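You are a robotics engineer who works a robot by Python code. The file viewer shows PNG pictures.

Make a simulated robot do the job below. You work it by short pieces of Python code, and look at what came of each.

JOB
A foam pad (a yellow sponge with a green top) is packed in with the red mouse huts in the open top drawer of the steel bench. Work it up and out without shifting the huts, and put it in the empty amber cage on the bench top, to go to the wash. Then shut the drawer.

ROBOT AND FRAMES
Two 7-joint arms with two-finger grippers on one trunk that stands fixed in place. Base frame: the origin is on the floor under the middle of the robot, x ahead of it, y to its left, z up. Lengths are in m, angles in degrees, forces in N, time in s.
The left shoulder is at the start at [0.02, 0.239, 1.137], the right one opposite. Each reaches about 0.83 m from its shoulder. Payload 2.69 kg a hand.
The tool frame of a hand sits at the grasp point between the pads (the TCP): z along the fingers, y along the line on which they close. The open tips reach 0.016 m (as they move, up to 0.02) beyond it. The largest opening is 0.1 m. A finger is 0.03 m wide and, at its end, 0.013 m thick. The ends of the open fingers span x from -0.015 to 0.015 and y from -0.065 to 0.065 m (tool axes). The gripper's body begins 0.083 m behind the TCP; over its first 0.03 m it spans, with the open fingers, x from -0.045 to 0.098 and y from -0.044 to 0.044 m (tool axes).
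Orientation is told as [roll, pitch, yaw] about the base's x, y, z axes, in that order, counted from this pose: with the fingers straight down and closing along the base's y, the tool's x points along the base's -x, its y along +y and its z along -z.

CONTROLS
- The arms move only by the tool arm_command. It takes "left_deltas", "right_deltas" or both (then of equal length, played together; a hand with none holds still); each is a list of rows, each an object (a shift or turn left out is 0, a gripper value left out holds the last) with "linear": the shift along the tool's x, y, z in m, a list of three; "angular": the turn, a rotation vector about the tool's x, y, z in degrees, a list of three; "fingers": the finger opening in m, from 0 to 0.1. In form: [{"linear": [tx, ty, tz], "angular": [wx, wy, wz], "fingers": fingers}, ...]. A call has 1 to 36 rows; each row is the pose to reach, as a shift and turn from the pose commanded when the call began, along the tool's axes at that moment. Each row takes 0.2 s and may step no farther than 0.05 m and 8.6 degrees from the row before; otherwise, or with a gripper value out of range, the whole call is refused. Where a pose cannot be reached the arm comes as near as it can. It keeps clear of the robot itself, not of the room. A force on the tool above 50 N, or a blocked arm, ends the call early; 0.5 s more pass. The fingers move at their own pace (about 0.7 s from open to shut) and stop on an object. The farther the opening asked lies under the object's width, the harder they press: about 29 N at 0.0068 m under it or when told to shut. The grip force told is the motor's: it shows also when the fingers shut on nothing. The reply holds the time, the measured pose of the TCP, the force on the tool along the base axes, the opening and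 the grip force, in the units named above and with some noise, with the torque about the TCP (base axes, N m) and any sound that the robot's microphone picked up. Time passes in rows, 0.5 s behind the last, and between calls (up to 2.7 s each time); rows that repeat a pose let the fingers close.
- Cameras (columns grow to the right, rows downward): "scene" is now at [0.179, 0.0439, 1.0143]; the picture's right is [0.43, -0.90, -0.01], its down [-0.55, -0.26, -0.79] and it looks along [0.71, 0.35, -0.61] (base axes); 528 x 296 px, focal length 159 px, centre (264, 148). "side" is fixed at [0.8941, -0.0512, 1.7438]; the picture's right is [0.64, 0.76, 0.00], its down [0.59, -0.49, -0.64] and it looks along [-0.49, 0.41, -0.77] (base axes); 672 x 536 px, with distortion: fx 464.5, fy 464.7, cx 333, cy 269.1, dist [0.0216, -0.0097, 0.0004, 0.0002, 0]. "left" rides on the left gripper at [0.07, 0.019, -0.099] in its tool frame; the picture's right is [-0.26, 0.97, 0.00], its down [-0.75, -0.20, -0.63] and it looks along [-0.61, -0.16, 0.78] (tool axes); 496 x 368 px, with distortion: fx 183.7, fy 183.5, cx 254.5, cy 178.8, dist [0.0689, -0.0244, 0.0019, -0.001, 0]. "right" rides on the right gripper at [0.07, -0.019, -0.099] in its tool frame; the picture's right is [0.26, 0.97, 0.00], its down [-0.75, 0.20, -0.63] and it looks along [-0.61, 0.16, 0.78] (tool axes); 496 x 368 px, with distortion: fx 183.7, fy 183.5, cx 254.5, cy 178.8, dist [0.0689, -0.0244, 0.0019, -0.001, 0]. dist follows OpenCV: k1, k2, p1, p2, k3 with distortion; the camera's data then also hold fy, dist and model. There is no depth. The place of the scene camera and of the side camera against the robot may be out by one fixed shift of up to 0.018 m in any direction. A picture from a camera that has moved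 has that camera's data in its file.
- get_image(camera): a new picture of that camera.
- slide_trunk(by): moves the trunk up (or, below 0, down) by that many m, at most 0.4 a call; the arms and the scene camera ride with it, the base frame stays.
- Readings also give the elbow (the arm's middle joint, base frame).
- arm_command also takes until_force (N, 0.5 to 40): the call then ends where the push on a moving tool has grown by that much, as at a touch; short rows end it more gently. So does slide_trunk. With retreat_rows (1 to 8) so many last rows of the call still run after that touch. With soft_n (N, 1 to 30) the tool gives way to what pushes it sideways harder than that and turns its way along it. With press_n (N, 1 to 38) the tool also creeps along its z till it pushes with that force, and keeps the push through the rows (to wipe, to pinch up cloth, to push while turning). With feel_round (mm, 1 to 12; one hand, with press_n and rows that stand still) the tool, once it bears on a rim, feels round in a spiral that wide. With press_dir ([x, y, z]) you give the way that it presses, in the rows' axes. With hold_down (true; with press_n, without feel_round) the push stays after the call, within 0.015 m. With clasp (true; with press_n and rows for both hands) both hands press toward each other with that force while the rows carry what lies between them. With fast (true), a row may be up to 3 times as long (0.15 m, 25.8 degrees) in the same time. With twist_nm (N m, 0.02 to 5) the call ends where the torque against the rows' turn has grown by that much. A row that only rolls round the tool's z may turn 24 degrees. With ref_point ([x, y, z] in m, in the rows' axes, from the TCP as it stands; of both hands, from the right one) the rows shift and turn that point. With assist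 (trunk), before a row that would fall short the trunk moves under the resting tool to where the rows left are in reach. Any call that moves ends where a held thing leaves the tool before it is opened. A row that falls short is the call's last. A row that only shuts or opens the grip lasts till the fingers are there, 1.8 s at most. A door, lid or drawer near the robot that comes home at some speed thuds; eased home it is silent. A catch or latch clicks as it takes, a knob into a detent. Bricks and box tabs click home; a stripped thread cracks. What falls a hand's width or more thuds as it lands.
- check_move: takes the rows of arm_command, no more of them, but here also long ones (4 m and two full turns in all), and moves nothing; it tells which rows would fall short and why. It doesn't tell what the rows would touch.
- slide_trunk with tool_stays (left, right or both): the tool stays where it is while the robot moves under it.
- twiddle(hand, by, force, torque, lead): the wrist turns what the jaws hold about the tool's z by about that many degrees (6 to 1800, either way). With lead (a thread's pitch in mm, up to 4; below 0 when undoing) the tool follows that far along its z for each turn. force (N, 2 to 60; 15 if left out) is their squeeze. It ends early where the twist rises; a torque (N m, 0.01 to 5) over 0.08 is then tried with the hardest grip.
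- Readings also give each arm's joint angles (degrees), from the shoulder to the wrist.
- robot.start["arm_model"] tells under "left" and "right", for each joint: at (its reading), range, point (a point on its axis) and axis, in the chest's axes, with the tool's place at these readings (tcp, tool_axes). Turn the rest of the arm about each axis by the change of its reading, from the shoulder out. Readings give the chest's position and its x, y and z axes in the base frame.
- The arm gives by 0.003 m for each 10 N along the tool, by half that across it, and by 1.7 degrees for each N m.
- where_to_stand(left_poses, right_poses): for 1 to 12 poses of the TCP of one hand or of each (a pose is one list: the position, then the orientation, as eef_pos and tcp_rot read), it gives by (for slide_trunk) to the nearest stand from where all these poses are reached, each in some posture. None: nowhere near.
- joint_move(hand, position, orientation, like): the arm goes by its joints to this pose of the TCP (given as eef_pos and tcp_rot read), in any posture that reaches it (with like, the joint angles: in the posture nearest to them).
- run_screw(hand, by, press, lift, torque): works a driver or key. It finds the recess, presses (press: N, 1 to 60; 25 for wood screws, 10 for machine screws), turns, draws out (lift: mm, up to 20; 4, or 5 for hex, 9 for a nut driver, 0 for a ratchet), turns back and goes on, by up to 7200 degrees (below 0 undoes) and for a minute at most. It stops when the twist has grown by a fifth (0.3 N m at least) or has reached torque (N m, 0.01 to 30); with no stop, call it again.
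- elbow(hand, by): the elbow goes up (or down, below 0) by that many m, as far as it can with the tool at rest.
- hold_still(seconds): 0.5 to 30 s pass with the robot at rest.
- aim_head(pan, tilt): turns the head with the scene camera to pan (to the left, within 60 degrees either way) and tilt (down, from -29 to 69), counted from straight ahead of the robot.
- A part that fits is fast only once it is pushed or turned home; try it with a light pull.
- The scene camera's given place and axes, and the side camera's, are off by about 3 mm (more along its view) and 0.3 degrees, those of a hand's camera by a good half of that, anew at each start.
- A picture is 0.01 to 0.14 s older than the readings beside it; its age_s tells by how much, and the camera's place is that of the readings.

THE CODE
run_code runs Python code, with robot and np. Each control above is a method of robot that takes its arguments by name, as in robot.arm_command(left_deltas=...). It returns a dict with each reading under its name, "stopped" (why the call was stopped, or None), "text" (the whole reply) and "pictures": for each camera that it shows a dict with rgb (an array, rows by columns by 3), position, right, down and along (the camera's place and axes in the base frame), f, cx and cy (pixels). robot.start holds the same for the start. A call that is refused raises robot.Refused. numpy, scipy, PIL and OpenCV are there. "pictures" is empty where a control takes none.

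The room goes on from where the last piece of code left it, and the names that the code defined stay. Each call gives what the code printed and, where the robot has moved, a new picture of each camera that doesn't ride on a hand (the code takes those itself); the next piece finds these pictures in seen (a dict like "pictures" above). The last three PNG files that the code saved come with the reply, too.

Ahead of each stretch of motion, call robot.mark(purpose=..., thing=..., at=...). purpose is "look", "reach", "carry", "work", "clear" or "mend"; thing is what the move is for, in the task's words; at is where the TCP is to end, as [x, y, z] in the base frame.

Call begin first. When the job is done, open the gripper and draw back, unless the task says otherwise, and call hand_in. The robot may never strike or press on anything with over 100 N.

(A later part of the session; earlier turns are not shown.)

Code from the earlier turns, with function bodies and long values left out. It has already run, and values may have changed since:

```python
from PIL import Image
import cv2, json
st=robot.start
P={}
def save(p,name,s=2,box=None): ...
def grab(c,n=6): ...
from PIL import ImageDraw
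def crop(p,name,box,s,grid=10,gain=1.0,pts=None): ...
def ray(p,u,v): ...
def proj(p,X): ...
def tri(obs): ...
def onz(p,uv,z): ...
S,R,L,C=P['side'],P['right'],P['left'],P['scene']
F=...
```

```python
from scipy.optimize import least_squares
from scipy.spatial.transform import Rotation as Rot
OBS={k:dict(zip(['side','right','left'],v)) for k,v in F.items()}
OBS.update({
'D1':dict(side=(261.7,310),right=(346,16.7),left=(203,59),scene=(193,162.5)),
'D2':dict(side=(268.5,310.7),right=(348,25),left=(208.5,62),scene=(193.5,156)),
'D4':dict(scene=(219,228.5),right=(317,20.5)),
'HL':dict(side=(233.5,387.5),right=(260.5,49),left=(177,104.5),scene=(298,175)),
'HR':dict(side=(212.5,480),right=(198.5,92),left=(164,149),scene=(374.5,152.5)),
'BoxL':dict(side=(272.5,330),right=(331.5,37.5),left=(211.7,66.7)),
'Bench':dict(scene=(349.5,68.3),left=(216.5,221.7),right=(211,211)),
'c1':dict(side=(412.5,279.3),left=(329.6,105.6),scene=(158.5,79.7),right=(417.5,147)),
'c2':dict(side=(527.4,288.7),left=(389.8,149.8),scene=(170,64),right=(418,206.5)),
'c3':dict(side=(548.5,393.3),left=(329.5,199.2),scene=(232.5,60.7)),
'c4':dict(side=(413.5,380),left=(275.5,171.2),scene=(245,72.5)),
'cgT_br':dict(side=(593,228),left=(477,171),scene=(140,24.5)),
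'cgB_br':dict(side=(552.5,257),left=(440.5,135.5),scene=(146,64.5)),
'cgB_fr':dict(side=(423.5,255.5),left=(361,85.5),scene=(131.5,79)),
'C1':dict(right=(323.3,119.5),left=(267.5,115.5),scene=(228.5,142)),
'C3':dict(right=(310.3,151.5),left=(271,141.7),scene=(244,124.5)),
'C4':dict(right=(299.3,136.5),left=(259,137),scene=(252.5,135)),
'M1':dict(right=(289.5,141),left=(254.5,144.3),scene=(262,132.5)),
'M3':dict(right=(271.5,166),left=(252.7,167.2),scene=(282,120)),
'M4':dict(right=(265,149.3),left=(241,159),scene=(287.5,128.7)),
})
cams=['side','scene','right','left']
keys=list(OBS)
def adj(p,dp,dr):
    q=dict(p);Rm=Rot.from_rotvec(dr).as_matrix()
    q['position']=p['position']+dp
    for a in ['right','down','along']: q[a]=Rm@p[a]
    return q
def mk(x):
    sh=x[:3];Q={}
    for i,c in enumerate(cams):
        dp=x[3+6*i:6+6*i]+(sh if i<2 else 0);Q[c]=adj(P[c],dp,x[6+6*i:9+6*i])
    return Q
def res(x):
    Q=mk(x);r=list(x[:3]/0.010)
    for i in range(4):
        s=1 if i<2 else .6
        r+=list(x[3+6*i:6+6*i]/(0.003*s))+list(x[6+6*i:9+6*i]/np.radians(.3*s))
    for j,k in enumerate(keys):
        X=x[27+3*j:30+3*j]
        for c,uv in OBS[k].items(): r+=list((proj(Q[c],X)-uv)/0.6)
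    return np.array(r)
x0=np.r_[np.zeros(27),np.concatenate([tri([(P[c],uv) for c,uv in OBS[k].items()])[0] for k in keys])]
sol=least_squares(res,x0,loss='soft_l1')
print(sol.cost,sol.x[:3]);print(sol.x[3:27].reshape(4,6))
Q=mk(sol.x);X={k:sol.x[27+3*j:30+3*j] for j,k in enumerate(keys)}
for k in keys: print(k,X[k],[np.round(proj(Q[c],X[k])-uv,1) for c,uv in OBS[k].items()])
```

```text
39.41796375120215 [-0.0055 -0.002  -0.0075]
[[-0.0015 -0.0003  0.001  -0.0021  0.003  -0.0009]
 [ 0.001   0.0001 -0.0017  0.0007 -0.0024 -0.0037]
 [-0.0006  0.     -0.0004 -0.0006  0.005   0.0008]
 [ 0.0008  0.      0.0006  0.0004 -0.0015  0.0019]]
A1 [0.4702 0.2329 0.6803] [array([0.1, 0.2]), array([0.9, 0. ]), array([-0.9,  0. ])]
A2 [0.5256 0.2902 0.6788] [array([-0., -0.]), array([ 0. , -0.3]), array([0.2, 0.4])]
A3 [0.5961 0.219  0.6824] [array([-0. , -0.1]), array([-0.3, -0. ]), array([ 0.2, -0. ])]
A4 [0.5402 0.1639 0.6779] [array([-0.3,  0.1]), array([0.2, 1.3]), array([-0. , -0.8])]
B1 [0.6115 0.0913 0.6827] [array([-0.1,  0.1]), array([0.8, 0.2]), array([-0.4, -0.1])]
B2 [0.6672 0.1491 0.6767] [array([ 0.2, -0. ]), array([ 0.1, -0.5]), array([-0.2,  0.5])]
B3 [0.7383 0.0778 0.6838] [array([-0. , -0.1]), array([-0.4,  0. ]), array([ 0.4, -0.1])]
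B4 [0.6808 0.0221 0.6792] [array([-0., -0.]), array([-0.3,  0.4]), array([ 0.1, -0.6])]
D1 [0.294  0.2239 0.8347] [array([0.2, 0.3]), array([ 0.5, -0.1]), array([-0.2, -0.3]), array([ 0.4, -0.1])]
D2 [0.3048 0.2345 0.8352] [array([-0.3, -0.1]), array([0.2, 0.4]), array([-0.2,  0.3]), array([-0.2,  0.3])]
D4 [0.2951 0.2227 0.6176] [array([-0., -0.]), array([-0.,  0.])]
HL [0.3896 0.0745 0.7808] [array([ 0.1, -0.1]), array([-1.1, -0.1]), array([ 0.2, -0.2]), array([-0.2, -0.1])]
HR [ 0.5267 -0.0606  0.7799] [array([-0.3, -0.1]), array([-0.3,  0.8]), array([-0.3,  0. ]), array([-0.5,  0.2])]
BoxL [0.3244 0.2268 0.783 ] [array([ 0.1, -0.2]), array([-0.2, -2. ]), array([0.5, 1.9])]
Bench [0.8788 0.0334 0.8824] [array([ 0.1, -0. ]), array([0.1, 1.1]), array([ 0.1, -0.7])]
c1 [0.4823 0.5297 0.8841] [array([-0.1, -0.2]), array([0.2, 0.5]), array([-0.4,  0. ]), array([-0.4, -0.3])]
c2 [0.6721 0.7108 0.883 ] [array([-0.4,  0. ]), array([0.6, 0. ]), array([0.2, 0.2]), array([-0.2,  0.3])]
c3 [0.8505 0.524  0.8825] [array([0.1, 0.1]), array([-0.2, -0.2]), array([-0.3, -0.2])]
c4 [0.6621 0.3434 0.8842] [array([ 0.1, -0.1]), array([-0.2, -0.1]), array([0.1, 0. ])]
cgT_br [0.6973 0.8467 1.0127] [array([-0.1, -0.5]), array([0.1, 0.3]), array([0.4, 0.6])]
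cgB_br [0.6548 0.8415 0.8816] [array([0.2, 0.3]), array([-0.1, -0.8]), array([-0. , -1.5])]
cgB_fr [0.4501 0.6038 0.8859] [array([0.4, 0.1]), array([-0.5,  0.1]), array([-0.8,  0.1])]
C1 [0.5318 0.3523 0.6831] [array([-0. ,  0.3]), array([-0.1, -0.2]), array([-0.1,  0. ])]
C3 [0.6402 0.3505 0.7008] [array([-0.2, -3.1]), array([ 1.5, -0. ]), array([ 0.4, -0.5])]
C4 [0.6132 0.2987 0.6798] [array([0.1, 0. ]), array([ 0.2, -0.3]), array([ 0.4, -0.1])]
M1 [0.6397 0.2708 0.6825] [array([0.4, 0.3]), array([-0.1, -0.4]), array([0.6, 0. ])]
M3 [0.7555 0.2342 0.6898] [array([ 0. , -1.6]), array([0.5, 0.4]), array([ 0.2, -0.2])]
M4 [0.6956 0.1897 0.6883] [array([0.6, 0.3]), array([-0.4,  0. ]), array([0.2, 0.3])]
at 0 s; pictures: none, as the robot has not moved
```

```python
S,R,L,C=Q['side'],Q['right'],Q['left'],Q['scene']
D3=onz(C,(424.5,111.3),0.835);print('D3',D3,np.degrees(np.arctan2(*(D3-X['D1'])[[1,0]])),np.linalg.norm(D3-X['D1']))
e1=onz(S,(385.5,150),.882);e2=onz(S,(377.7,530),.882);print(e1,e2,np.degrees(np.arctan2(*(e2-e1)[[1,0]])))
f2=onz(S,(211.5,535),.835);print(np.degrees(np.arctan2(*(f2-X['D1'])[[1,0]])))
th=np.radians(45.2);n=np.array([np.cos(th),np.sin(th),0]);l=np.array([-np.sin(th),np.cos(th),0]);up=np.array([0,0,1.])
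B=np.array([n,l,up])
def tb(x): return B@np.array(x)
def fb(b): return B.T@np.array(b)
for k in keys: print(k,tb(X[k]))
print('D3',tb(D3),'edge',tb(e1),tb(e2))
# floor of drawer
for z in [.62,.63,.64,.65]: print(z,tb(onz(S,(278.5,359.5),z)),tb(onz(S,(379,367.5),z)),tb(onz(R,(325,70),z)))
for z in [.655,.66,.665,.67,.675]:
    print(z,[tb(onz(S,q,z))[:2] for q in [(312.7,435.5),(339.5,437.5),(308,476.5),(337.3,479)]],[tb(onz(L,q,z))[:2] for q in [(216.5,146),(229.3,151.5)]],[tb(onz(R,q,z))[:2] for q in [(249,122),(257.5,136),(277.5,124.5),(270.5,109.5)]])
for q in [(414,168.5),(564,169),(593,228),(419,226)]: print('rim',onz(S,q,1.012),tb(onz(S,q,1.012)))
for q in [(421,213),(538,214),(554,257.5),(422.5,256.5)]: print('bot',onz(S,q,.884),tb(onz(S,q,.884)))
# cabinet face
print(tb(onz(C,(190.5,100),.835)),tb(onz(C,(40,115.5),.835)))
```

```text
D3 [ 0.6774 -0.1594  0.835 ] -44.99045050596307 0.5420673976125653
[0.077  0.8377 0.882 ] [0.8064 0.1059 0.882 ] -45.09108510647015
-45.06360412637987
A1 [ 0.4966 -0.1696  0.6803]
A2 [ 0.5763 -0.1684  0.6788]
A3 [ 0.5754 -0.2687  0.6824]
A4 [ 0.4969 -0.2678  0.6779]
B1 [ 0.4957 -0.3696  0.6827]
B2 [ 0.5759 -0.3683  0.6767]
B3 [ 0.5754 -0.4691  0.6838]
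B4 [ 0.4954 -0.4675  0.6792]
D1 [ 0.366  -0.0509  0.8347]
D2 [ 0.3812 -0.051   0.8352]
D4 [ 0.3659 -0.0525  0.6176]
HL [ 0.3274 -0.2239  0.7808]
HR [ 0.3281 -0.4165  0.7799]
BoxL [ 0.3895 -0.0703  0.783 ]
Bench [ 0.6429 -0.6     0.8824]
c1 [0.7157 0.031  0.8841]
c2 [0.9779 0.024  0.883 ]
c3 [ 0.9711 -0.2343  0.8825]
c4 [ 0.7102 -0.2279  0.8842]
cgT_br [1.0921 0.1018 1.0127]
cgB_br [1.0585 0.1283 0.8816]
cgB_fr [0.7456 0.1061 0.8859]
C1 [ 0.6247 -0.1291  0.6831]
C3 [ 0.6998 -0.2073  0.7008]
C4 [ 0.644  -0.2246  0.6798]
M1 [ 0.6429 -0.2632  0.6825]
M3 [ 0.6985 -0.3711  0.6898]
M4 [ 0.6248 -0.3599  0.6883]
D3 [ 0.3642 -0.593   0.835 ] edge [0.6487 0.5357 0.882 ] [ 0.6434 -0.4976  0.882 ]
0.62 [ 0.3869 -0.0603  0.62  ] [ 0.6576 -0.0631  0.62  ] [ 0.497  -0.0677  0.62  ]
0.63 [ 0.3887 -0.0657  0.63  ] [ 0.657  -0.0685  0.63  ] [ 0.494  -0.0698  0.63  ]
0.64 [ 0.3905 -0.0712  0.64  ] [ 0.6564 -0.0739  0.64  ] [ 0.4911 -0.0719  0.64  ]
0.65 [ 0.3923 -0.0766  0.65  ] [ 0.6557 -0.0793  0.65  ] [ 0.4881 -0.074   0.65  ]
0.655 [array([ 0.5039, -0.27  ]), array([ 0.5666, -0.2697]), array([ 0.5033, -0.3607]), array([ 0.5682, -0.3608])] [array([ 0.5044, -0.373 ]), array([ 0.5673, -0.3694])] [array([ 0.5074, -0.366 ]), array([ 0.5723, -0.3663]), array([ 0.5698, -0.2781]), array([ 0.5072, -0.2759])]
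0.66 [array([ 0.5043, -0.2718]), array([ 0.5667, -0.2716]), array([ 0.5037, -0.3621]), array([ 0.5683, -0.3622])] [array([ 0.5041, -0.3702]), array([ 0.5666, -0.3665])] [array([ 0.5058, -0.3649]), array([ 0.5702, -0.3652]), array([ 0.5677, -0.2776]), array([ 0.5056, -0.2754])]
0.665 [array([ 0.5046, -0.2737]), array([ 0.5668, -0.2734]), array([ 0.5041, -0.3635]), array([ 0.5684, -0.3636])] [array([ 0.5038, -0.3673]), array([ 0.5659, -0.3637])] [array([ 0.5042, -0.3638]), array([ 0.5681, -0.364 ]), array([ 0.5656, -0.2771]), array([ 0.504, -0.275])]
0.67 [array([ 0.505 , -0.2755]), array([ 0.5669, -0.2752]), array([ 0.5045, -0.3649]), array([ 0.5684, -0.365 ])] [array([ 0.5036, -0.3644]), array([ 0.5652, -0.3608])] [array([ 0.5025, -0.3627]), array([ 0.566 , -0.3629]), array([ 0.5635, -0.2767]), array([ 0.5023, -0.2745])]
0.675 [array([ 0.5054, -0.2773]), array([ 0.567 , -0.2771]), array([ 0.5049, -0.3663]), array([ 0.5685, -0.3664])] [array([ 0.5033, -0.3615]), array([ 0.5645, -0.3579])] [array([ 0.5009, -0.3615]), array([ 0.5639, -0.3618]), array([ 0.5614, -0.2762]), array([ 0.5007, -0.2741])]
rim [0.3009 0.7025 1.012 ] [0.7105 0.2814 1.012 ]
rim [0.5428 0.9806 1.012 ] [1.0783 0.3059 1.012 ]
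rim [0.6981 0.8463 1.012 ] [1.0924 0.101  1.012 ]
rim [0.448 0.563 1.012] [0.7152 0.0788 1.012 ]
bot [0.3403 0.712  0.884 ] [0.745  0.2602 0.884 ]
bot [0.5435 0.9437 0.884 ] [1.0526 0.2793 0.884 ]
bot [0.6578 0.841  0.884 ] [1.0602 0.1258 0.884 ]
bot [0.4488 0.6004 0.884 ] [0.7423 0.1046 0.884 ]
[ 0.6551 -0.0447  0.835 ] [0.6773 0.3035 0.835 ]
at 0 s; pictures: none, as the robot has not moved
```

```python
th=np.radians(45.0);n=np.array([np.cos(th),np.sin(th),0]);l=np.array([-np.sin(th),np.cos(th),0]);B=np.array([n,l,up])
R0=np.diag([-1.,1,-1])
def RM(rpy): return Rot.from_euler('xyz',rpy,degrees=True).as_matrix()@R0
def RPY(Rm): return Rot.from_matrix(Rm@R0.T).as_euler('xyz',degrees=True)
pc=np.mean([onz(S,q,.665) for q in [(312.7,435.5),(339.5,437.5),(308,476.5),(337.3,479)]],0);print(pc,tb(pc))
for tilt in [0,12,18,24]:
  for yp,yc in [(135,-135),(135,-150)]:
    poses=[list(pc)+[0,tilt,yp],list(pc+[0,0,.2])+[0,tilt,yp],list(fb([.835,.19,1.06]))+[0,tilt,yc],list(fb([.835,.19,.91]))+[0,tilt,yc]]
    out=[]
    for ps in [poses[:2],poses[2:],poses]:
        r=robot.where_to_stand(left_poses=[[float(a) for a in p] for p in ps]); out.append(r['text'])
    print(tilt,yp,yc,out)
pts=[]
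for h in ['left','right']:
    p=np.array(st[h+'_eef_pos']);Rm=RM(st[h+'_tcp_rot'])
    for s in [-1,1]: pts.append(proj(S,p+Rm@[0,s*.0575,.016]))
crop(S,'a.png',(110,0,370,310),4,grid=20,pts=pts)
```

```text
[0.6037 0.1558 0.665 ] [ 0.5371 -0.3167  0.665 ]
0 135 -135 ['by: None', 'by: None', 'by: None']
0 135 -150 ['by: None', 'by: None', 'by: None']
12 135 -135 ['by: -0.1', 'by: None', 'by: None']
12 135 -150 ['by: -0.1', 'by: None', 'by: None']
18 135 -135 ['by: -0.2', 'by: None', 'by: None']
18 135 -150 ['by: -0.2', 'by: None', 'by: None']
24 135 -135 ['by: -0.2', 'by: 0.0', 'by: None']
24 135 -150 ['by: -0.2', 'by: 0.0', 'by: None']
at 0 s; pictures: scene, side, a.png
```

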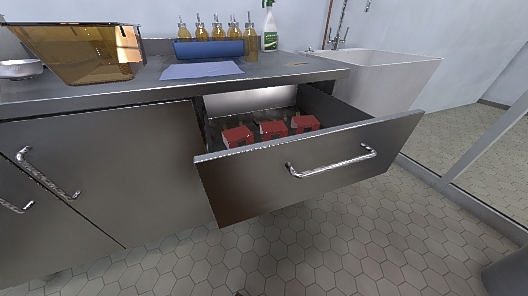

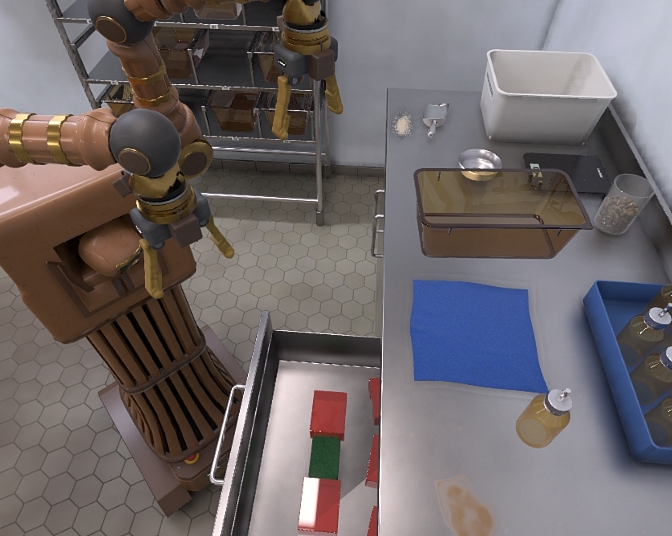

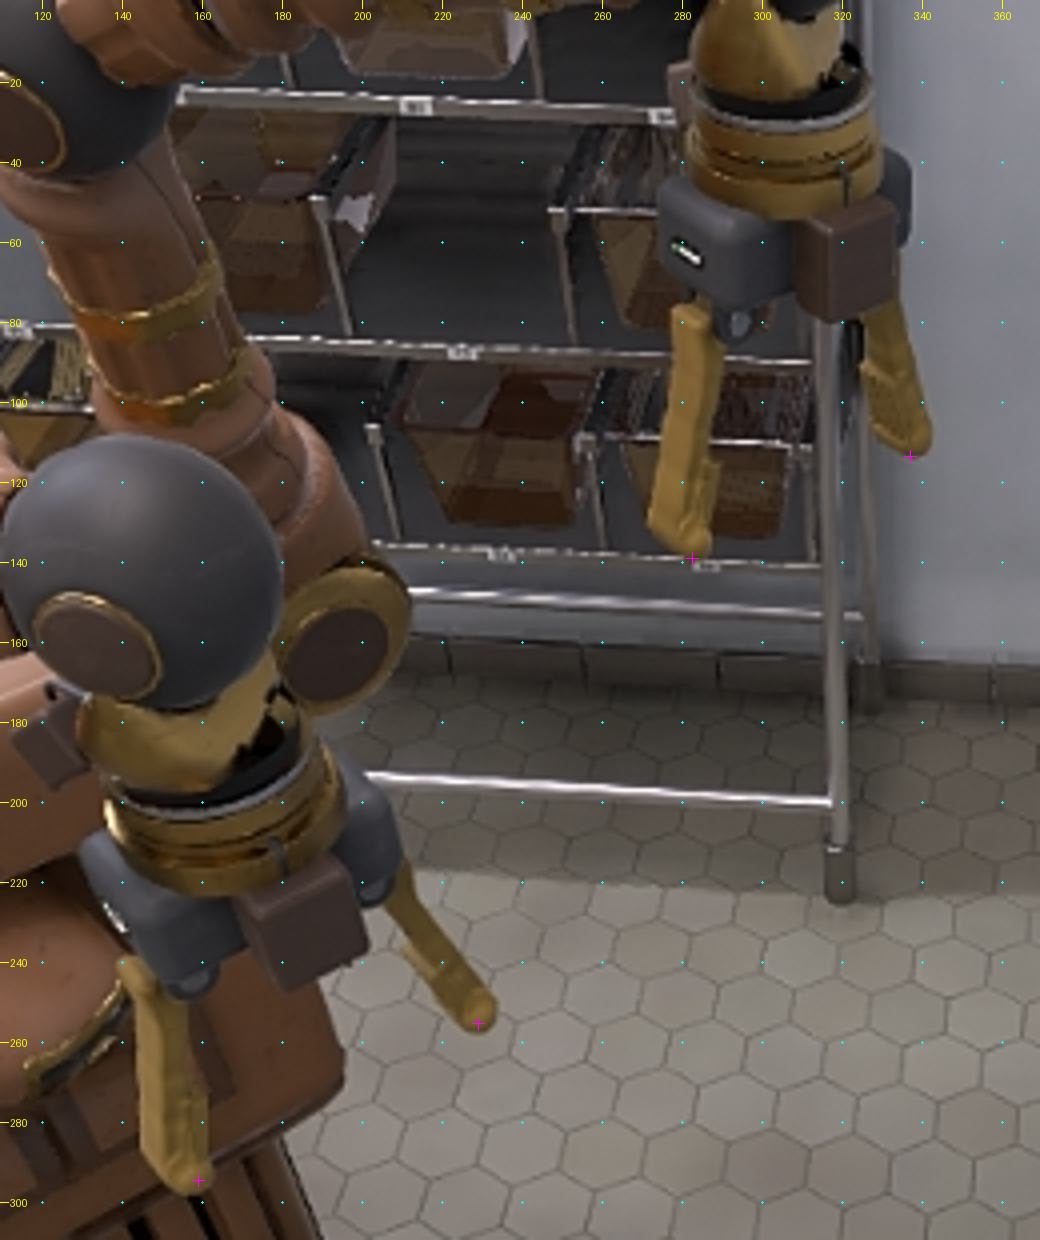

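```python
AM=st['arm_model']
def fk_chest(h,q):
    m=AM[h];Rm=np.eye(3);t=np.zeros(3);pts=[]
    for i in range(7):
        a=np.array(m['axis'][i]);a/=np.linalg.norm(a);p=np.array(m['point'][i])
        pts.append(Rm@p+t)
        Ri=Rot.from_rotvec(a*np.radians(q[i]-m['at'][i])).as_matrix()
        t=t+Rm@(p-Ri@p);Rm=Rm@Ri
    return Rm@np.array(m['tcp'])+t,Rm@np.array(m['tool_axes']).T,np.array(pts)
q0=np.array(st['left_joint angles'])
for j4 in [2,10,20,30,40,50,60,82]:
    q=q0.copy();q[3]=j4;_,_,pt=fk_chest('left',q);print(j4,np.linalg.norm(pt[5]-pt[1]))
CP=np.array(st['chest position']);CA=np.array(st['chest axes']).T
for h in ['left','right']:
    p,Rm,pt=fk_chest(h,st[h+'_joint angles']);print(CP+CA@p,RPY(CA@Rm),st[h+'_eef_pos'],CP+CA@pt[3],st[h+'_elbow'])
CMD={h:(np.array(st[h+'_eef_pos']),RM(st[h+'_tcp_rot'])) for h in ['left','right']}
def row(h,p,Rm,f=None):
    p0,Q0=CMD[h]
    d={'linear':[float(a) for a in Q0.T@(np.array(p)-p0)],'angular':[float(a) for a in Rot.from_matrix(Q0.T@Rm).as_rotvec(degrees=True)]}
    if f is not None:d['fingers']=float(f)
    return d
for tilt,nn in [(18,.835),(24,.84),(30,.85)]:
    r=robot.check_move(left_deltas=[row('left',fb([.55,0,1.2]),RM([0,tilt,110])),row('left',fb([nn,.19,1.06]),RM([0,tilt,-140])),row('left',fb([nn,.19,.91]),RM([0,tilt,-140]))]);print(r['text'])
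    r=robot.check_move(left_deltas=[row('left',fb([nn,.19,1.06]),RM([0,-tilt,45])),row('left',fb([nn,.19,.91]),RM([0,-tilt,45]))]);print(r['text'])
print(r.keys())
```

```text
2 0.6208235627123515
10 0.622692910984966
20 0.6207704998830031
30 0.6141311690324559
40 0.6028256955418637
50 0.5869405685335847
60 0.5665973725286932
82 0.5069667985081303
[0.3215 0.3536 1.3228] [-0.1371  0.2273  0.0609] [0.3449, 0.3548, 1.3155] [0.0874 0.1864 1.4497] [0.084, 0.1861, 1.4459]
[0.405  0.0694 1.2358] [-0.1291 -0.981   0.0416] [0.4257, 0.0703, 1.2278] [ 0.1831 -0.1293  1.3947] [0.1815, -0.1317, 1.3943]
every row is in reach
every row is in reach
every row is in reach
every row is in reach
every row is in reach
every row is in reach
dict_keys(['stopped', 'text', 'every row is in reach', 'pictures'])
at 0 s; pictures: scene, side
```

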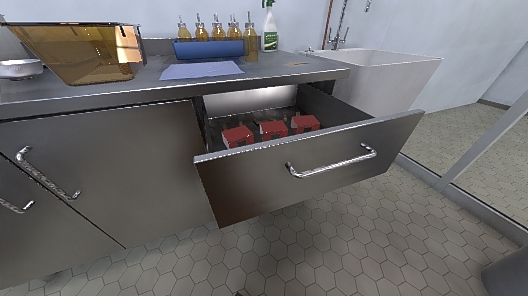

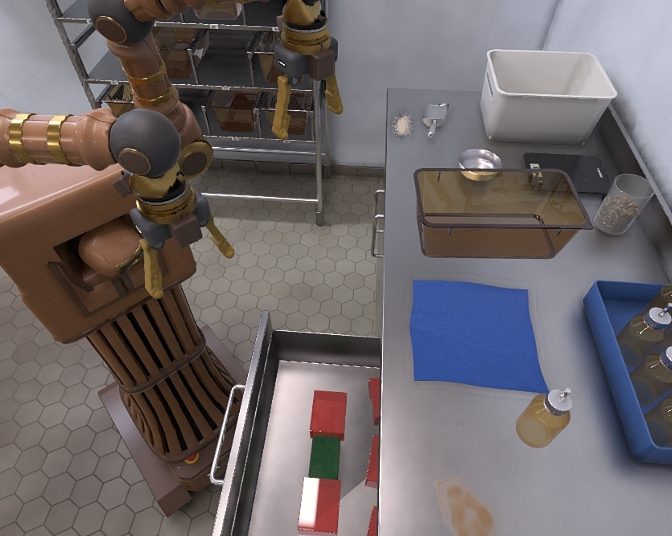

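```python
for tilt in [12,16,20,24]:
  for zz in [.66,.64]:
    way=[(fb([.53,-.12,1.1]),[0,tilt/2,70]),(fb([.537,-.317,.86]),[0,tilt,135]),(fb([.537,-.317,zz]),[0,tilt,135]),(fb([.537,-.317,.9]),[0,tilt,135]),(fb([.6,-.1,1.07]),[0,tilt,175]),(fb([.85,.185,1.07]),[0,tilt,-140]),(fb([.85,.185,.905]),[0,tilt,-140])]
    r=robot.check_move(left_deltas=[row('left',p,RM(o)) for p,o in way]);print(tilt,zz,r['text'])
```

```text
12 0.66 left hand would fall short: row 2, 6, 7 (row 2: the arm would meet the other arm; short by 0.047 m and 10.0 degrees; another posture of the arm reaches the last pose; with assist the robot looks for a place from which the rows are in reach)
12 0.64 left hand would fall short: row 2, 3, 6, 7 (row 2: the arm would meet the other arm; short by 0.047 m and 10.0 degrees; another posture of the arm reaches the last pose; with assist the robot looks for a place from which the rows are in reach)
16 0.66 left hand would fall short: row 6 (row 6: joint 7 at its end (1 is at the shoulder); short by 0.006 m and 5.0 degrees; another posture of the arm reaches the last pose; with assist the robot looks for a place from which the rows are in reach)
16 0.64 left hand would fall short: row 6 (row 6: joint 7 at its end (1 is at the shoulder); short by 0.005 m and 5.0 degrees; another posture of the arm reaches the last pose; with assist the robot looks for a place from which the rows are in reach)
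20 0.66 every row is in reach
20 0.64 every row is in reach
24 0.66 every row is in reach
24 0.64 every row is in reach
at 0 s; pictures: scene, side
```

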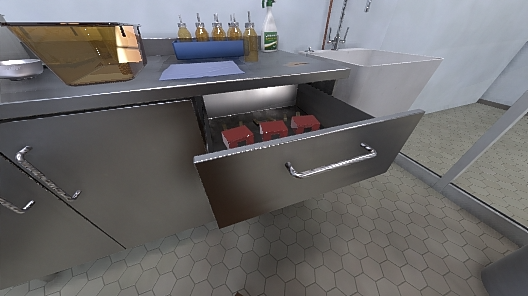

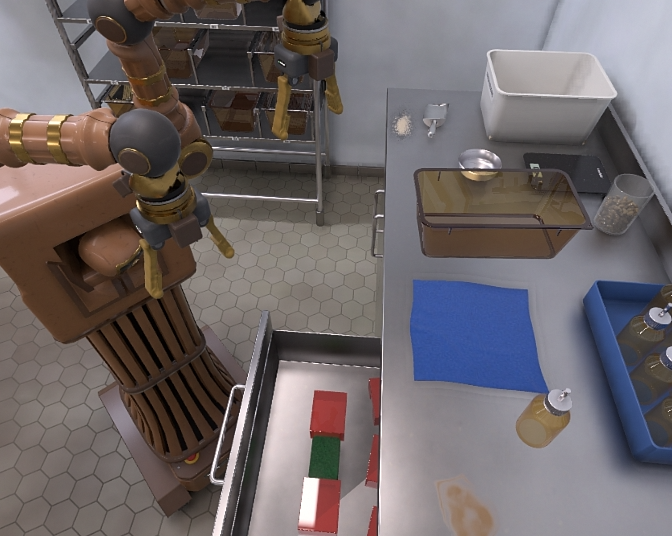

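```python
from scipy.spatial.transform import Slerp
def bez(Pts,s):
    Pts=[np.array(p,float) for p in Pts]
    while len(Pts)>1: Pts=[(1-s)*a+s*b for a,b in zip(Pts[:-1],Pts[1:])]
    return Pts[0]
def sample(fn,vmax=0.035,wmax=7.5,ramp_in=3,ramp_out=3):
    ss=np.linspace(0,1,401);ps=[fn(s) for s in ss]
    c=[0]
    for s,a,b in zip(ss,ps[:-1],ps[1:]):
        v=vmax(s) if callable(vmax) else vmax
        c.append(c[-1]+max(np.linalg.norm(b[0]-a[0])/v,np.degrees(Rot.from_matrix(a[1].T@b[1]).magnitude())/wmax,1e-9))
    c=np.array(c);N=1
    while True:
        w=np.array([min(1,(i+1)/(ramp_in+1),(N-i)/(ramp_out+1)) for i in range(N)])
        if w.sum()>=c[-1]:break
        N+=1
    u=np.cumsum(w)/w.sum()*c[-1]
    return [fn(s) for s in np.interp(u,c,ss)]
def rows_of(poses,h='left'): return [row(h,*p) for p in poses]
LAST=None
def go(poses,h='left',**kw):
    global LAST
    r=robot.arm_command(**{h+'_deltas':rows_of(poses,h)},**kw);LAST=r
    if r['stopped'] is None: CMD[h]=(np.array(poses[-1][0]),poses[-1][1])
    else: CMD[h]=(np.array(r[h+'_eef_pos']),RM(r[h+'_tcp_rot']))
    print(r['text']);print('bench',tb(r[h+'_eef_pos']),'aim',tb(poses[-1][0]),RPY(poses[-1][1]))
    return r
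TILT=20
RG=RM([0,TILT,135])
pg=fb([.5365,-.319,.662]);pre=pg-RG[:,2]*0.085
p0,Q0=CMD['left']
def f1(s):
    k=min(1,s/0.85)
    return (bez([p0,(p0+pre)/2+fb([.02,.04,0]),pre],s),RM([0,1.2+(TILT-1.2)*k,135*k]),0.1 if s<.5 else 0.086)
W=sample(f1,0.04,8.0,2,4);print(len(W),robot.check_move(left_deltas=rows_of(W))['text'])
for w in W[::2]: print(tb(w[0]),RPY(w[1]).round(1))
```

```text
23 every row is in reach
[0.4961 0.0034 1.3062] [0.  1.6 2.6]
[ 0.5024 -0.015   1.2594] [ 0.   3.4 15.5]
[ 0.5092 -0.0385  1.2034] [ 0.   5.5 31. ]
[ 0.5153 -0.0635  1.1473] [ 0.   7.7 46.6]
[ 0.5206 -0.09    1.0913] [ 0.   9.8 62.1]
[ 0.5252 -0.1181  1.0352] [ 0.  12.  77.6]
[ 0.5289 -0.1477  0.9792] [-0.  14.2 93.1]
[ 0.532  -0.1788  0.9231] [ -0.   16.3 108.6]
[ 0.5342 -0.2115  0.8671] [  0.   18.5 124.2]
[ 0.5358 -0.2476  0.8078] [  0.  20. 135.]
[ 0.5364 -0.2771  0.7616] [  0.  20. 135.]
[ 0.5365 -0.2899  0.7419] [  0.  20. 135.]
at 0 s; pictures: scene, side
```

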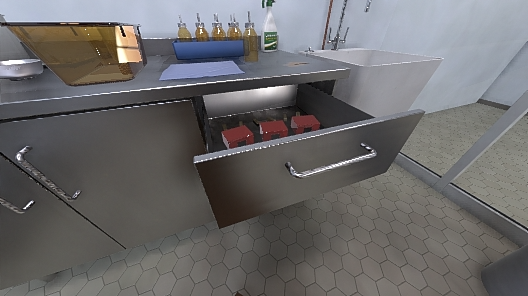

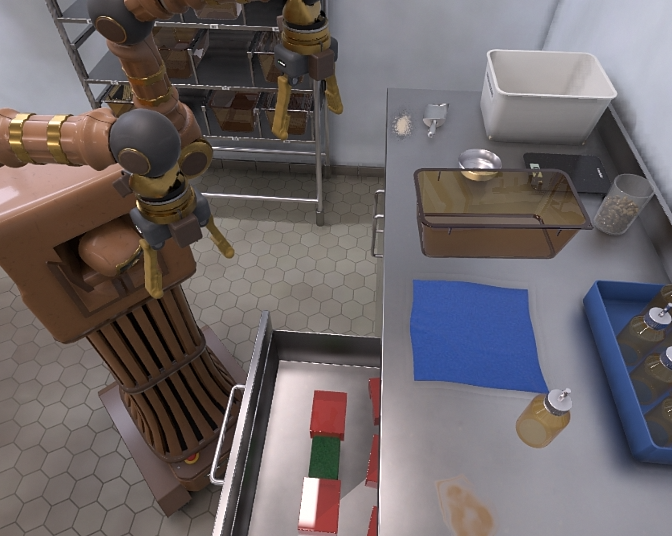

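```python
robot.mark(purpose='reach',thing='foam pad',at=[float(a) for a in pg])
r=go(W)
L1=grab('left',4)
save(L1,'l.png',2.5)
```

```text
time: 5.8
left_eef_pos: [0.5809, 0.1735, 0.7437]
left_tcp_rot: [0.1, 19.9, 134.8]
left_wrist_force: [-0.4, 0.1, -0.2]
left_wrist_torque: [0.01, -0.04, -0.01]
left_width: 0.0859
left_grasp_force: 0.1
left_joint angles: [102.7, -12.5, -15.0, 73.3, 70.9, -29.7, 82.7]
left_elbow: [0.3332, 0.177, 1.1784]
right_eef_pos: [0.4257, 0.0702, 1.2278]
right_tcp_rot: [-0.2, 0.2, 0.0]
right_wrist_force: [-0.4, -0.9, -0.1]
right_wrist_torque: [-0.01, -0.01, -0.01]
right_width: 0.1
right_grasp_force: 0.1
right_joint angles: [151.8, -16.4, 41.3, 55.2, -7.9, -92.7, 43.0]
right_elbow: [0.1815, -0.1317, 1.3943]
left joints allow a turn about the tool's z of: [340.0, -80.0]
trunk travel left (down, up): [-0.364, 0.326]
chest position: [0.0197, -0.0002, 1.1371]
chest axes: [[0.9999, -0.0001, -0.0173], [0.0001, 1.0, 0.0], [0.0173, 0.0, 0.9999]]
head pan, tilt: [25.6, 36.7]
bench [ 0.5334 -0.2881  0.7437] aim [ 0.5365 -0.2899  0.7419] [  0.  20. 135.]
at 6 s; pictures: scene, side, l.png
```

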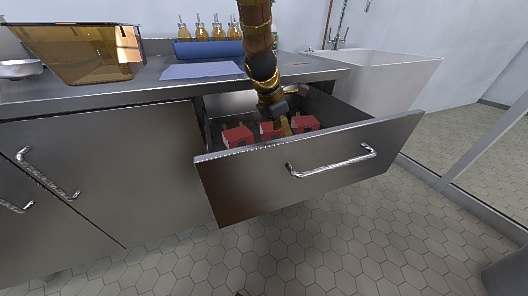

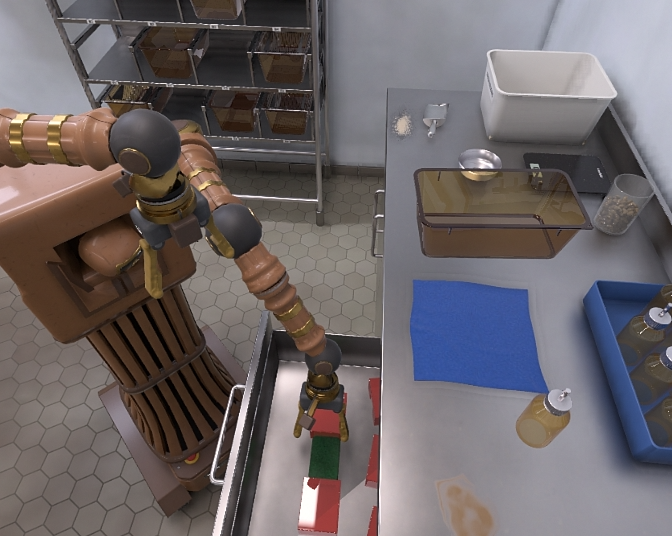

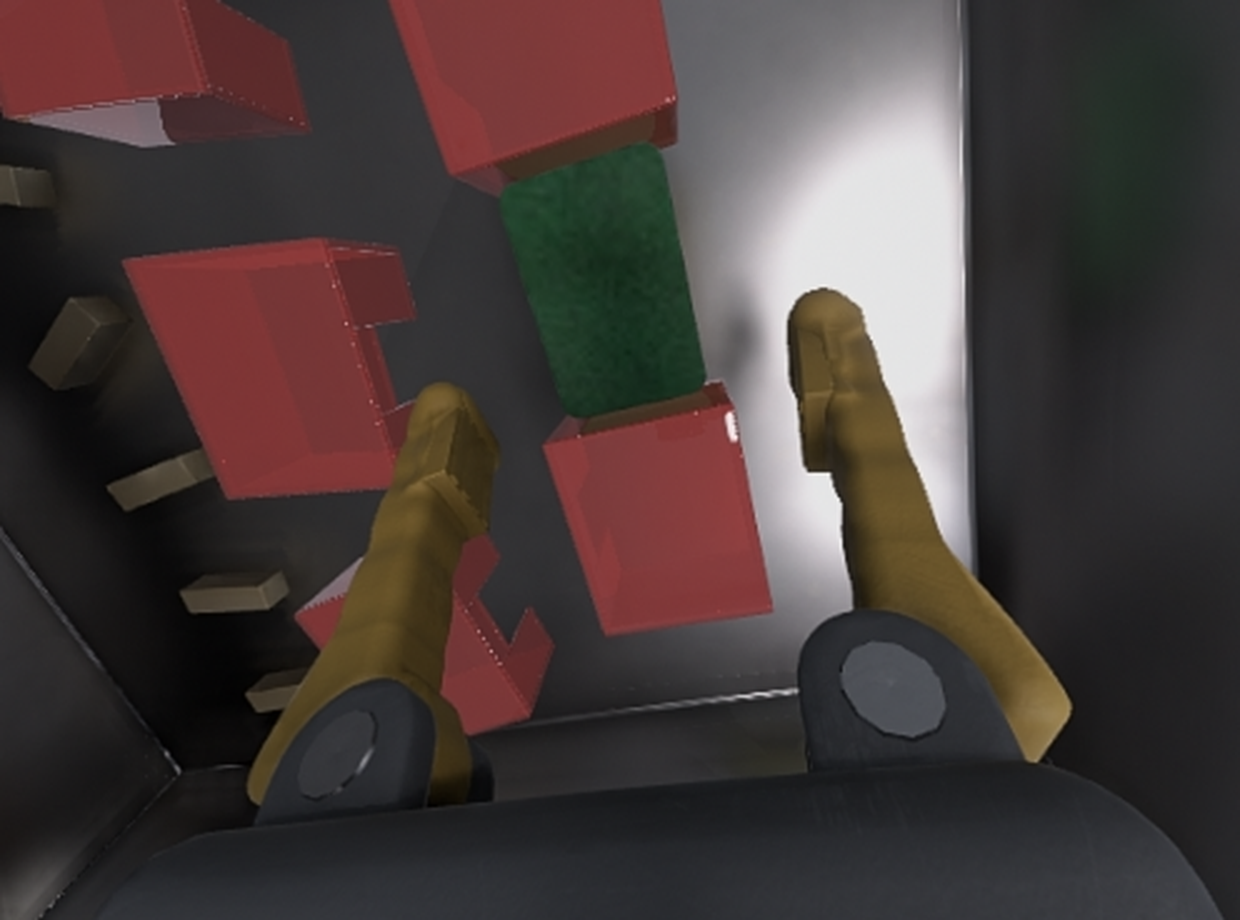

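```python
r=robot.get_image(camera='left');print(r['text']);print({k:v for k,v in L1.items() if k!='rgb'})
p=np.array(LAST['left_eef_pos']);print(p+RM(LAST['left_tcp_rot'])@[.07,.019,-.099])
crop(L1,'a.png',(160,20,330,190),7,gain=1.6)
crop(L1,'b.png',(190,130,400,300),6,gain=1.4)
```

```text
taken
{'position': array([0.5926, 0.1361, 0.861 ]), 'right': array([-0.856 , -0.5095, -0.0877]), 'down': array([-0.5066,  0.793 ,  0.3384]), 'along': array([-0.1029,  0.334 , -0.9369]), 'f': 183.7, 'cx': 254.5, 'cy': 178.8, 'fy': 183.5, 'dist': array([ 0.0689, -0.0244,  0.0019, -0.001 ,  0.    ]), 'model': 'radial', 'age_s': 0.02}
[0.5902 0.1374 0.8606]
at 6 s; pictures: a.png, b.png
```

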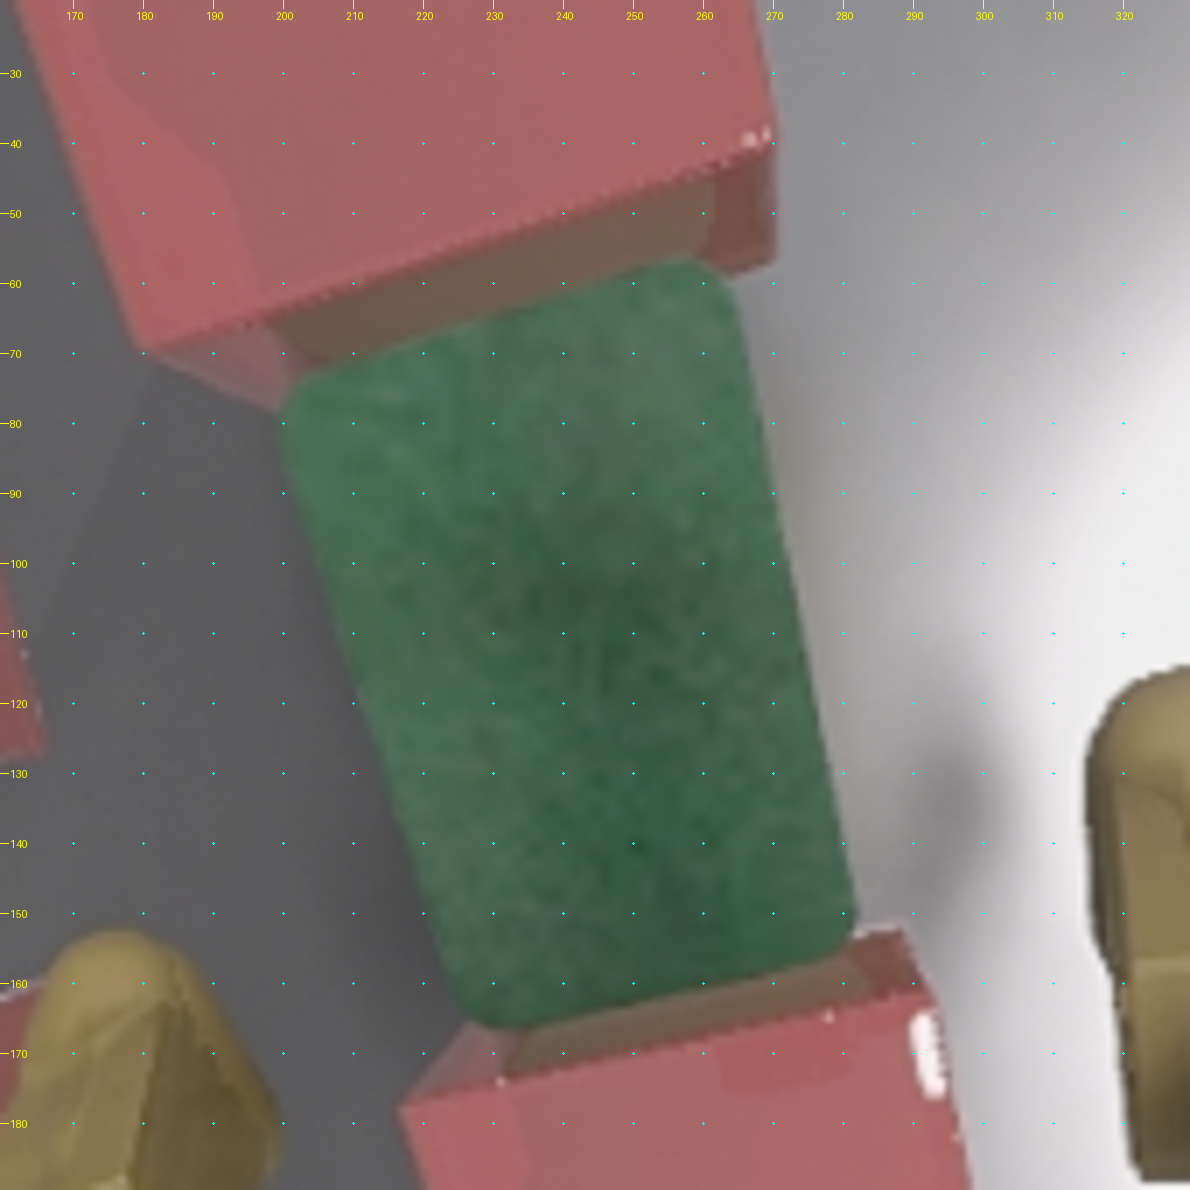

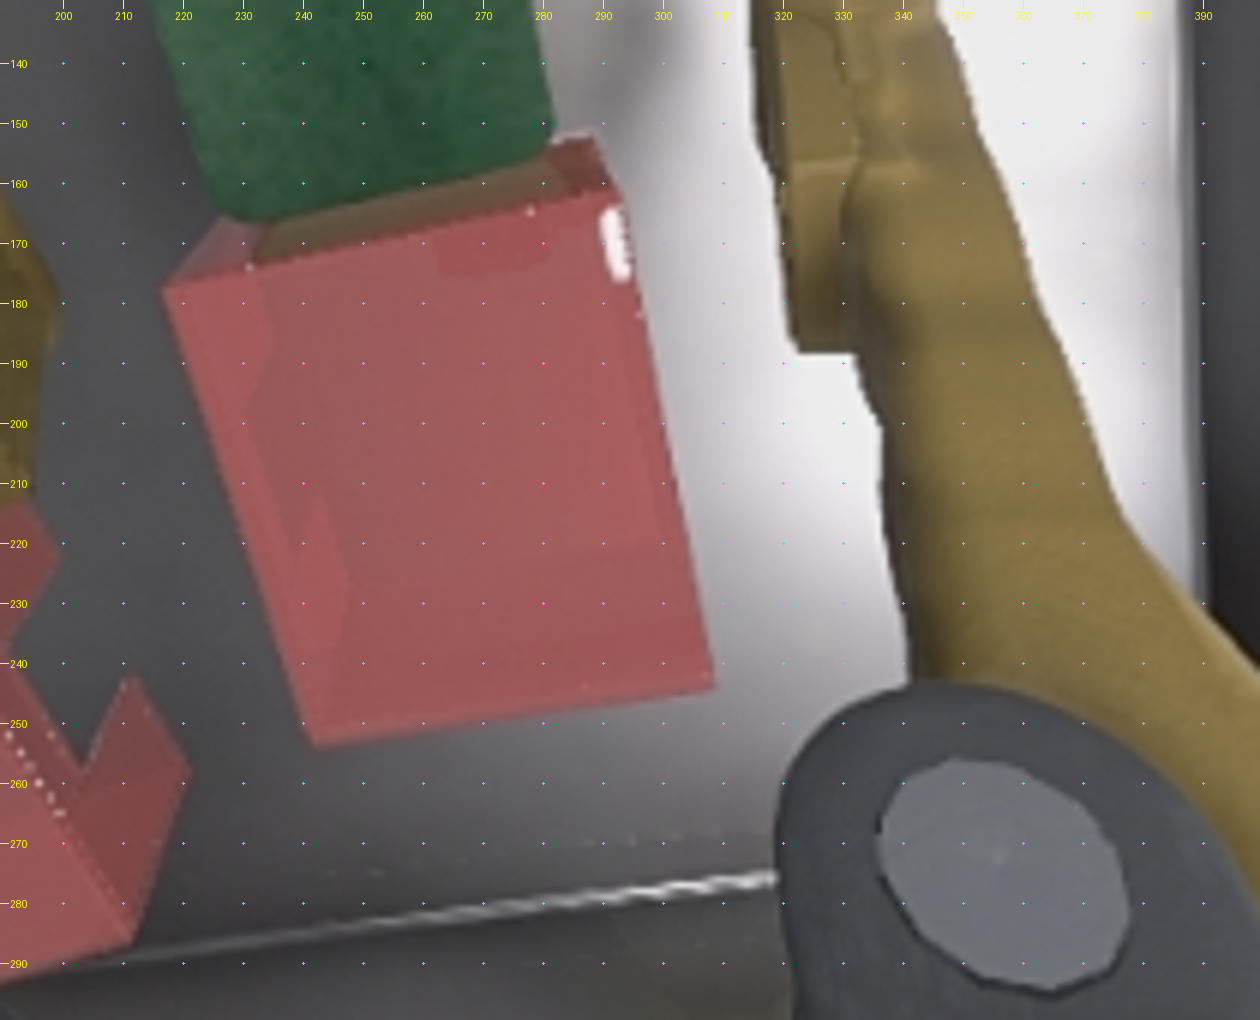

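```python
P['l1']=L1
for k,uv in dict(A1=(308.8,244),A2=(241.7,254.2),A3=(216.3,177.5),A4=(292.7,160.7),B1=(270.7,39.7),B2=(179.2,69.8),M4=(130.3,95),M3=(48.5,103.7)).items(): OBS[k]['l1']=uv
OBS['A4b']=dict(l1=(288.6,151.8),side=(310.7,437.5))
OBS['A3b']=dict(l1=(226.5,165.3),side=(343.2,440.3))
OBS['B1b']=dict(l1=(270.4,57),left=(215.5,142.7),right=(246.8,118.2))
OBS['M4b']=dict(l1=(159.5,98.3),right=(264.7,144.3),left=(243.2,153.5))
for k in ['C3','BoxL']: OBS.pop(k,None)
keys=list(OBS);cams=['side','scene','right','left','l1'];NC=3+6*len(cams)
def res(x):
    Q=mk(x);r=list(x[:3]/0.010)
    for i in range(len(cams)):
        s=1 if i<2 else .5
        r+=list(x[3+6*i:6+6*i]/(0.003*s))+list(x[6+6*i:9+6*i]/np.radians(.35*s))
    XX={k:x[NC+3*j:NC+3+3*j] for j,k in enumerate(keys)}
    for k in keys:
        for c,uv in OBS[k].items(): r+=list((proj(Q[c],XX[k])-uv)/0.6)
    z=np.array([XX[k][2] for k in F]);r+=list((z-z.mean())/0.0005)
    z=np.array([XX[k][2] for k in ['A4b','A3b','B1b','M4b']]);r+=list((z-z.mean())/0.0005)
    for k in ['A4','A3','B1','M4']: r+=list((XX[k]-XX[k+'b'])[:2]/0.0007)
    return np.array(r)
x0=np.r_[np.zeros(NC),np.concatenate([tri([(P[c],uv) for c,uv in OBS[k].items()])[0] for k in keys])]
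sol=least_squares(res,x0,loss='soft_l1')
print(sol.cost,sol.x[:3]);print(sol.x[3:NC].reshape(-1,6))
Q=mk(sol.x);X={k:sol.x[NC+3*j:NC+3+3*j] for j,k in enumerate(keys)}
for k in keys: print(k,tb(X[k]),[np.round(proj(Q[c],X[k])-uv,1).tolist() for c,uv in OBS[k].items()])
S,R,L,C=Q['side'],Q['right'],Q['left'],Q['scene']
for z in [.66,.665,.67]:
    print(z,[tb(onz(Q['l1'],q,z))[:2] for q in [(202,90),(221.5,153),(266,70),(281,145),(232,64),(255,161.7)]])
    print('   ',[tb(onz(L,q,z))[:2] for q in [(216.5,146),(229.3,151.5)]],[tb(onz(S,q,z))[:2] for q in [(312.7,435.5),(339.5,437.5)]],[tb(onz(R,q,z))[:2] for q in [(257.5,136),(277.5,124.5)]])
```

```text
39.54623807012186 [-0.0021 -0.0023 -0.0061]
[[-0.001  -0.0003  0.0015 -0.0017  0.0024 -0.0005]
 [ 0.0008  0.0001 -0.0023  0.0008 -0.0029 -0.0037]
 [ 0.0006  0.0002 -0.     -0.0001  0.0003 -0.0005]
 [ 0.0013  0.      0.0007  0.0004 -0.0063  0.0018]
 [-0.0061 -0.0002 -0.0005 -0.0007  0.0011  0.0013]]
A1 [ 0.5004 -0.1708  0.6828] [[0.2, 0.0], [1.0, 0.1], [-0.9, 0.2], [0.1, -0.1]]
A2 [ 0.58   -0.1698  0.6828] [[0.1, -0.3], [0.1, -0.0], [0.1, 0.8], [0.1, -0.1]]
A3 [ 0.5801 -0.27    0.6829] [[0.2, 0.2], [-0.3, 0.0], [0.4, 0.1], [0.2, -0.0]]
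A4 [ 0.5005 -0.27    0.6828] [[-0.5, -0.1], [-0.1, 1.7], [-0.3, -0.3], [-0.2, 0.2]]
B1 [ 0.5004 -0.3704  0.6829] [[0.1, 0.1], [0.9, 0.1], [-0.2, -0.2], [-0.1, 0.1]]
B2 [ 0.5803 -0.3704  0.6828] [[0.2, -0.2], [-0.2, 0.1], [-0.3, 1.1], [0.1, 0.0]]
B3 [ 0.5803 -0.47    0.6829] [[0.0, 0.1], [-0.2, -0.3], [0.6, -0.4]]
B4 [ 0.5002 -0.4691  0.6828] [[-0.1, -0.2], [-0.4, 0.7], [0.1, -0.3]]
D1 [ 0.3689 -0.052   0.8351] [[0.3, 0.3], [0.4, -0.2], [-0.1, -0.2], [0.4, -0.2]]
D2 [ 0.384  -0.0521  0.8357] [[-0.2, -0.1], [0.2, 0.2], [-0.1, 0.4], [-0.1, 0.3]]
D4 [ 0.3702 -0.0534  0.6149] [[0.0, 0.0], [0.0, -0.0]]
HL [ 0.3308 -0.2255  0.7811] [[0.0, -0.0], [-1.3, -0.1], [0.2, -0.2], [-0.2, -0.2]]
HR [ 0.3322 -0.4183  0.7804] [[-0.3, -0.2], [-0.4, 0.9], [-0.2, 0.0], [-0.6, 0.2]]
Bench [ 0.6478 -0.6013  0.8834] [[0.1, -0.1], [0.2, 0.9], [0.1, -0.8]]
c1 [0.7184 0.0311 0.885 ] [[-0.1, -0.1], [0.3, 0.7], [-0.4, 0.0], [-0.4, -0.4]]
c2 [0.9811 0.025  0.8842] [[-0.3, 0.0], [0.6, 0.1], [0.2, 0.1], [-0.2, 0.1]]
c3 [ 0.9751 -0.2336  0.8839] [[0.1, 0.1], [-0.2, -0.3], [-0.3, -0.3]]
c4 [ 0.7139 -0.228   0.8851] [[0.1, -0.1], [-0.1, -0.1], [0.1, 0.0]]
cgT_br [1.0952 0.1038 1.0137] [[-0.1, -0.5], [0.0, 0.3], [0.3, 0.7]]
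cgB_br [1.0612 0.1298 0.8828] [[0.1, 0.3], [-0.1, -0.8], [-0.0, -1.5]]
cgB_fr [0.7479 0.1066 0.8867] [[0.3, 0.1], [-0.4, 0.1], [-0.8, 0.1]]
C1 [ 0.6285 -0.1298  0.6835] [[-0.1, 0.2], [-0.0, -0.2], [0.0, -0.0]]
C4 [ 0.6484 -0.2255  0.6802] [[0.1, -0.1], [0.3, -0.3], [0.5, -0.2]]
M1 [ 0.6473 -0.2642  0.6828] [[0.3, 0.2], [0.0, -0.4], [0.7, -0.0]]
M3 [ 0.7049 -0.3729  0.6902] [[-0.0, -1.4], [0.8, 0.5], [0.3, -0.4], [0.0, 0.0]]
M4 [ 0.6317 -0.3629  0.6836] [[0.3, 0.2], [0.0, -0.1], [0.2, 1.0], [-0.1, -0.1]]
A4b [ 0.5006 -0.2698  0.6373] [[-0.1, -0.0], [-0.7, 0.1]]
A3b [ 0.58   -0.2701  0.6373] [[0.1, 0.2], [0.2, 0.2]]
B1b [ 0.5008 -0.3701  0.6373] [[0.1, -0.4], [0.5, -0.2], [0.1, -0.3]]
M4b [ 0.6318 -0.3631  0.6373] [[-0.0, 0.2], [0.1, -0.3], [-1.6, 0.3]]
0.66 [array([ 0.5737, -0.3553]), array([ 0.5742, -0.2903]), array([ 0.5081, -0.3558]), array([ 0.508 , -0.2838]), array([ 0.538 , -0.3687]), array([ 0.5399, -0.2722])]
    [array([ 0.5084, -0.3723]), array([ 0.5711, -0.3686])] [array([ 0.5081, -0.2726]), array([ 0.5706, -0.2721])] [array([ 0.5754, -0.3667]), array([ 0.5726, -0.2789])]
0.665 [array([ 0.5721, -0.3544]), array([ 0.5726, -0.291 ]), array([ 0.5082, -0.3549]), array([ 0.5081, -0.2847]), array([ 0.5373, -0.3675]), array([ 0.5392, -0.2733])]
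    [array([ 0.5081, -0.3694]), array([ 0.5703, -0.3657])] [array([ 0.5085, -0.2745]), array([ 0.5707, -0.2739])] [array([ 0.5733, -0.3655]), array([ 0.5705, -0.2784])]
0.67 [array([ 0.5706, -0.3535]), array([ 0.5711, -0.2917]), array([ 0.5082, -0.3539]), array([ 0.5081, -0.2856]), array([ 0.5366, -0.3662]), array([ 0.5384, -0.2745])]
    [array([ 0.5078, -0.3665]), array([ 0.5696, -0.3628])] [array([ 0.5089, -0.2763]), array([ 0.5708, -0.2758])] [array([ 0.5711, -0.3644]), array([ 0.5683, -0.2779])]
at 6 s; pictures: none, as the robot has not moved
```

```python
L1b=grab('left',4);S1=grab('side',4);S1q=dict(S);S1q['rgb']=S1['rgb']
Mc=np.array([[-0.26,0.97,0],[-.75,-.2,-.63],[-.61,-.16,.78]]).T
Mc=RM(st['left_tcp_rot']).T@np.array([P['left'][a] for a in ['right','down','along']]).T;print(Mc.T)
Rt=np.array([L1b[a] for a in ['right','down','along']]).T@np.linalg.inv(Mc);pt=L1b['position']-Rt@[.07,.019,-.099]
print(tb(pt),RPY(Rt))
pts=[pt+Rt@[x,s*y,z] for s in [-1,1] for x,y,z in [(0,.043,0),(.015,.043,0),(-.015,.043,0),(0,.0505,.017),(0.015,.056,0)]]
crop(L1b,'a.png',(140,100,370,240),6,gain=1.5,pts=[proj(L1b,p) for p in pts])
crop(S1q,'b.png',(280,380,370,490),10,gain=1.3,pts=[proj(S1q,p) for p in pts])
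crop(L1b,'c.png',(90,200,440,350),4,gain=1.8)
print([tb(onz(L1b,q,.667))[:2] for q in [(202,90),(221.5,153),(266,70),(281,145),(232,64),(255,161.7)]])
```

```text
[[-0.2573  0.9663  0.0037]
 [-0.7517 -0.1978 -0.6292]
 [-0.6071 -0.1647  0.7774]]
[ 0.5341 -0.2903  0.7442] [  0.1633  19.6987 134.819 ]
[array([ 0.5763, -0.3585]), array([ 0.5769, -0.2955]), array([ 0.5128, -0.3588]), array([ 0.5128, -0.2892]), array([ 0.5417, -0.3714]), array([ 0.5437, -0.2779])]
at 6 s; pictures: a.png, b.png, c.png
```

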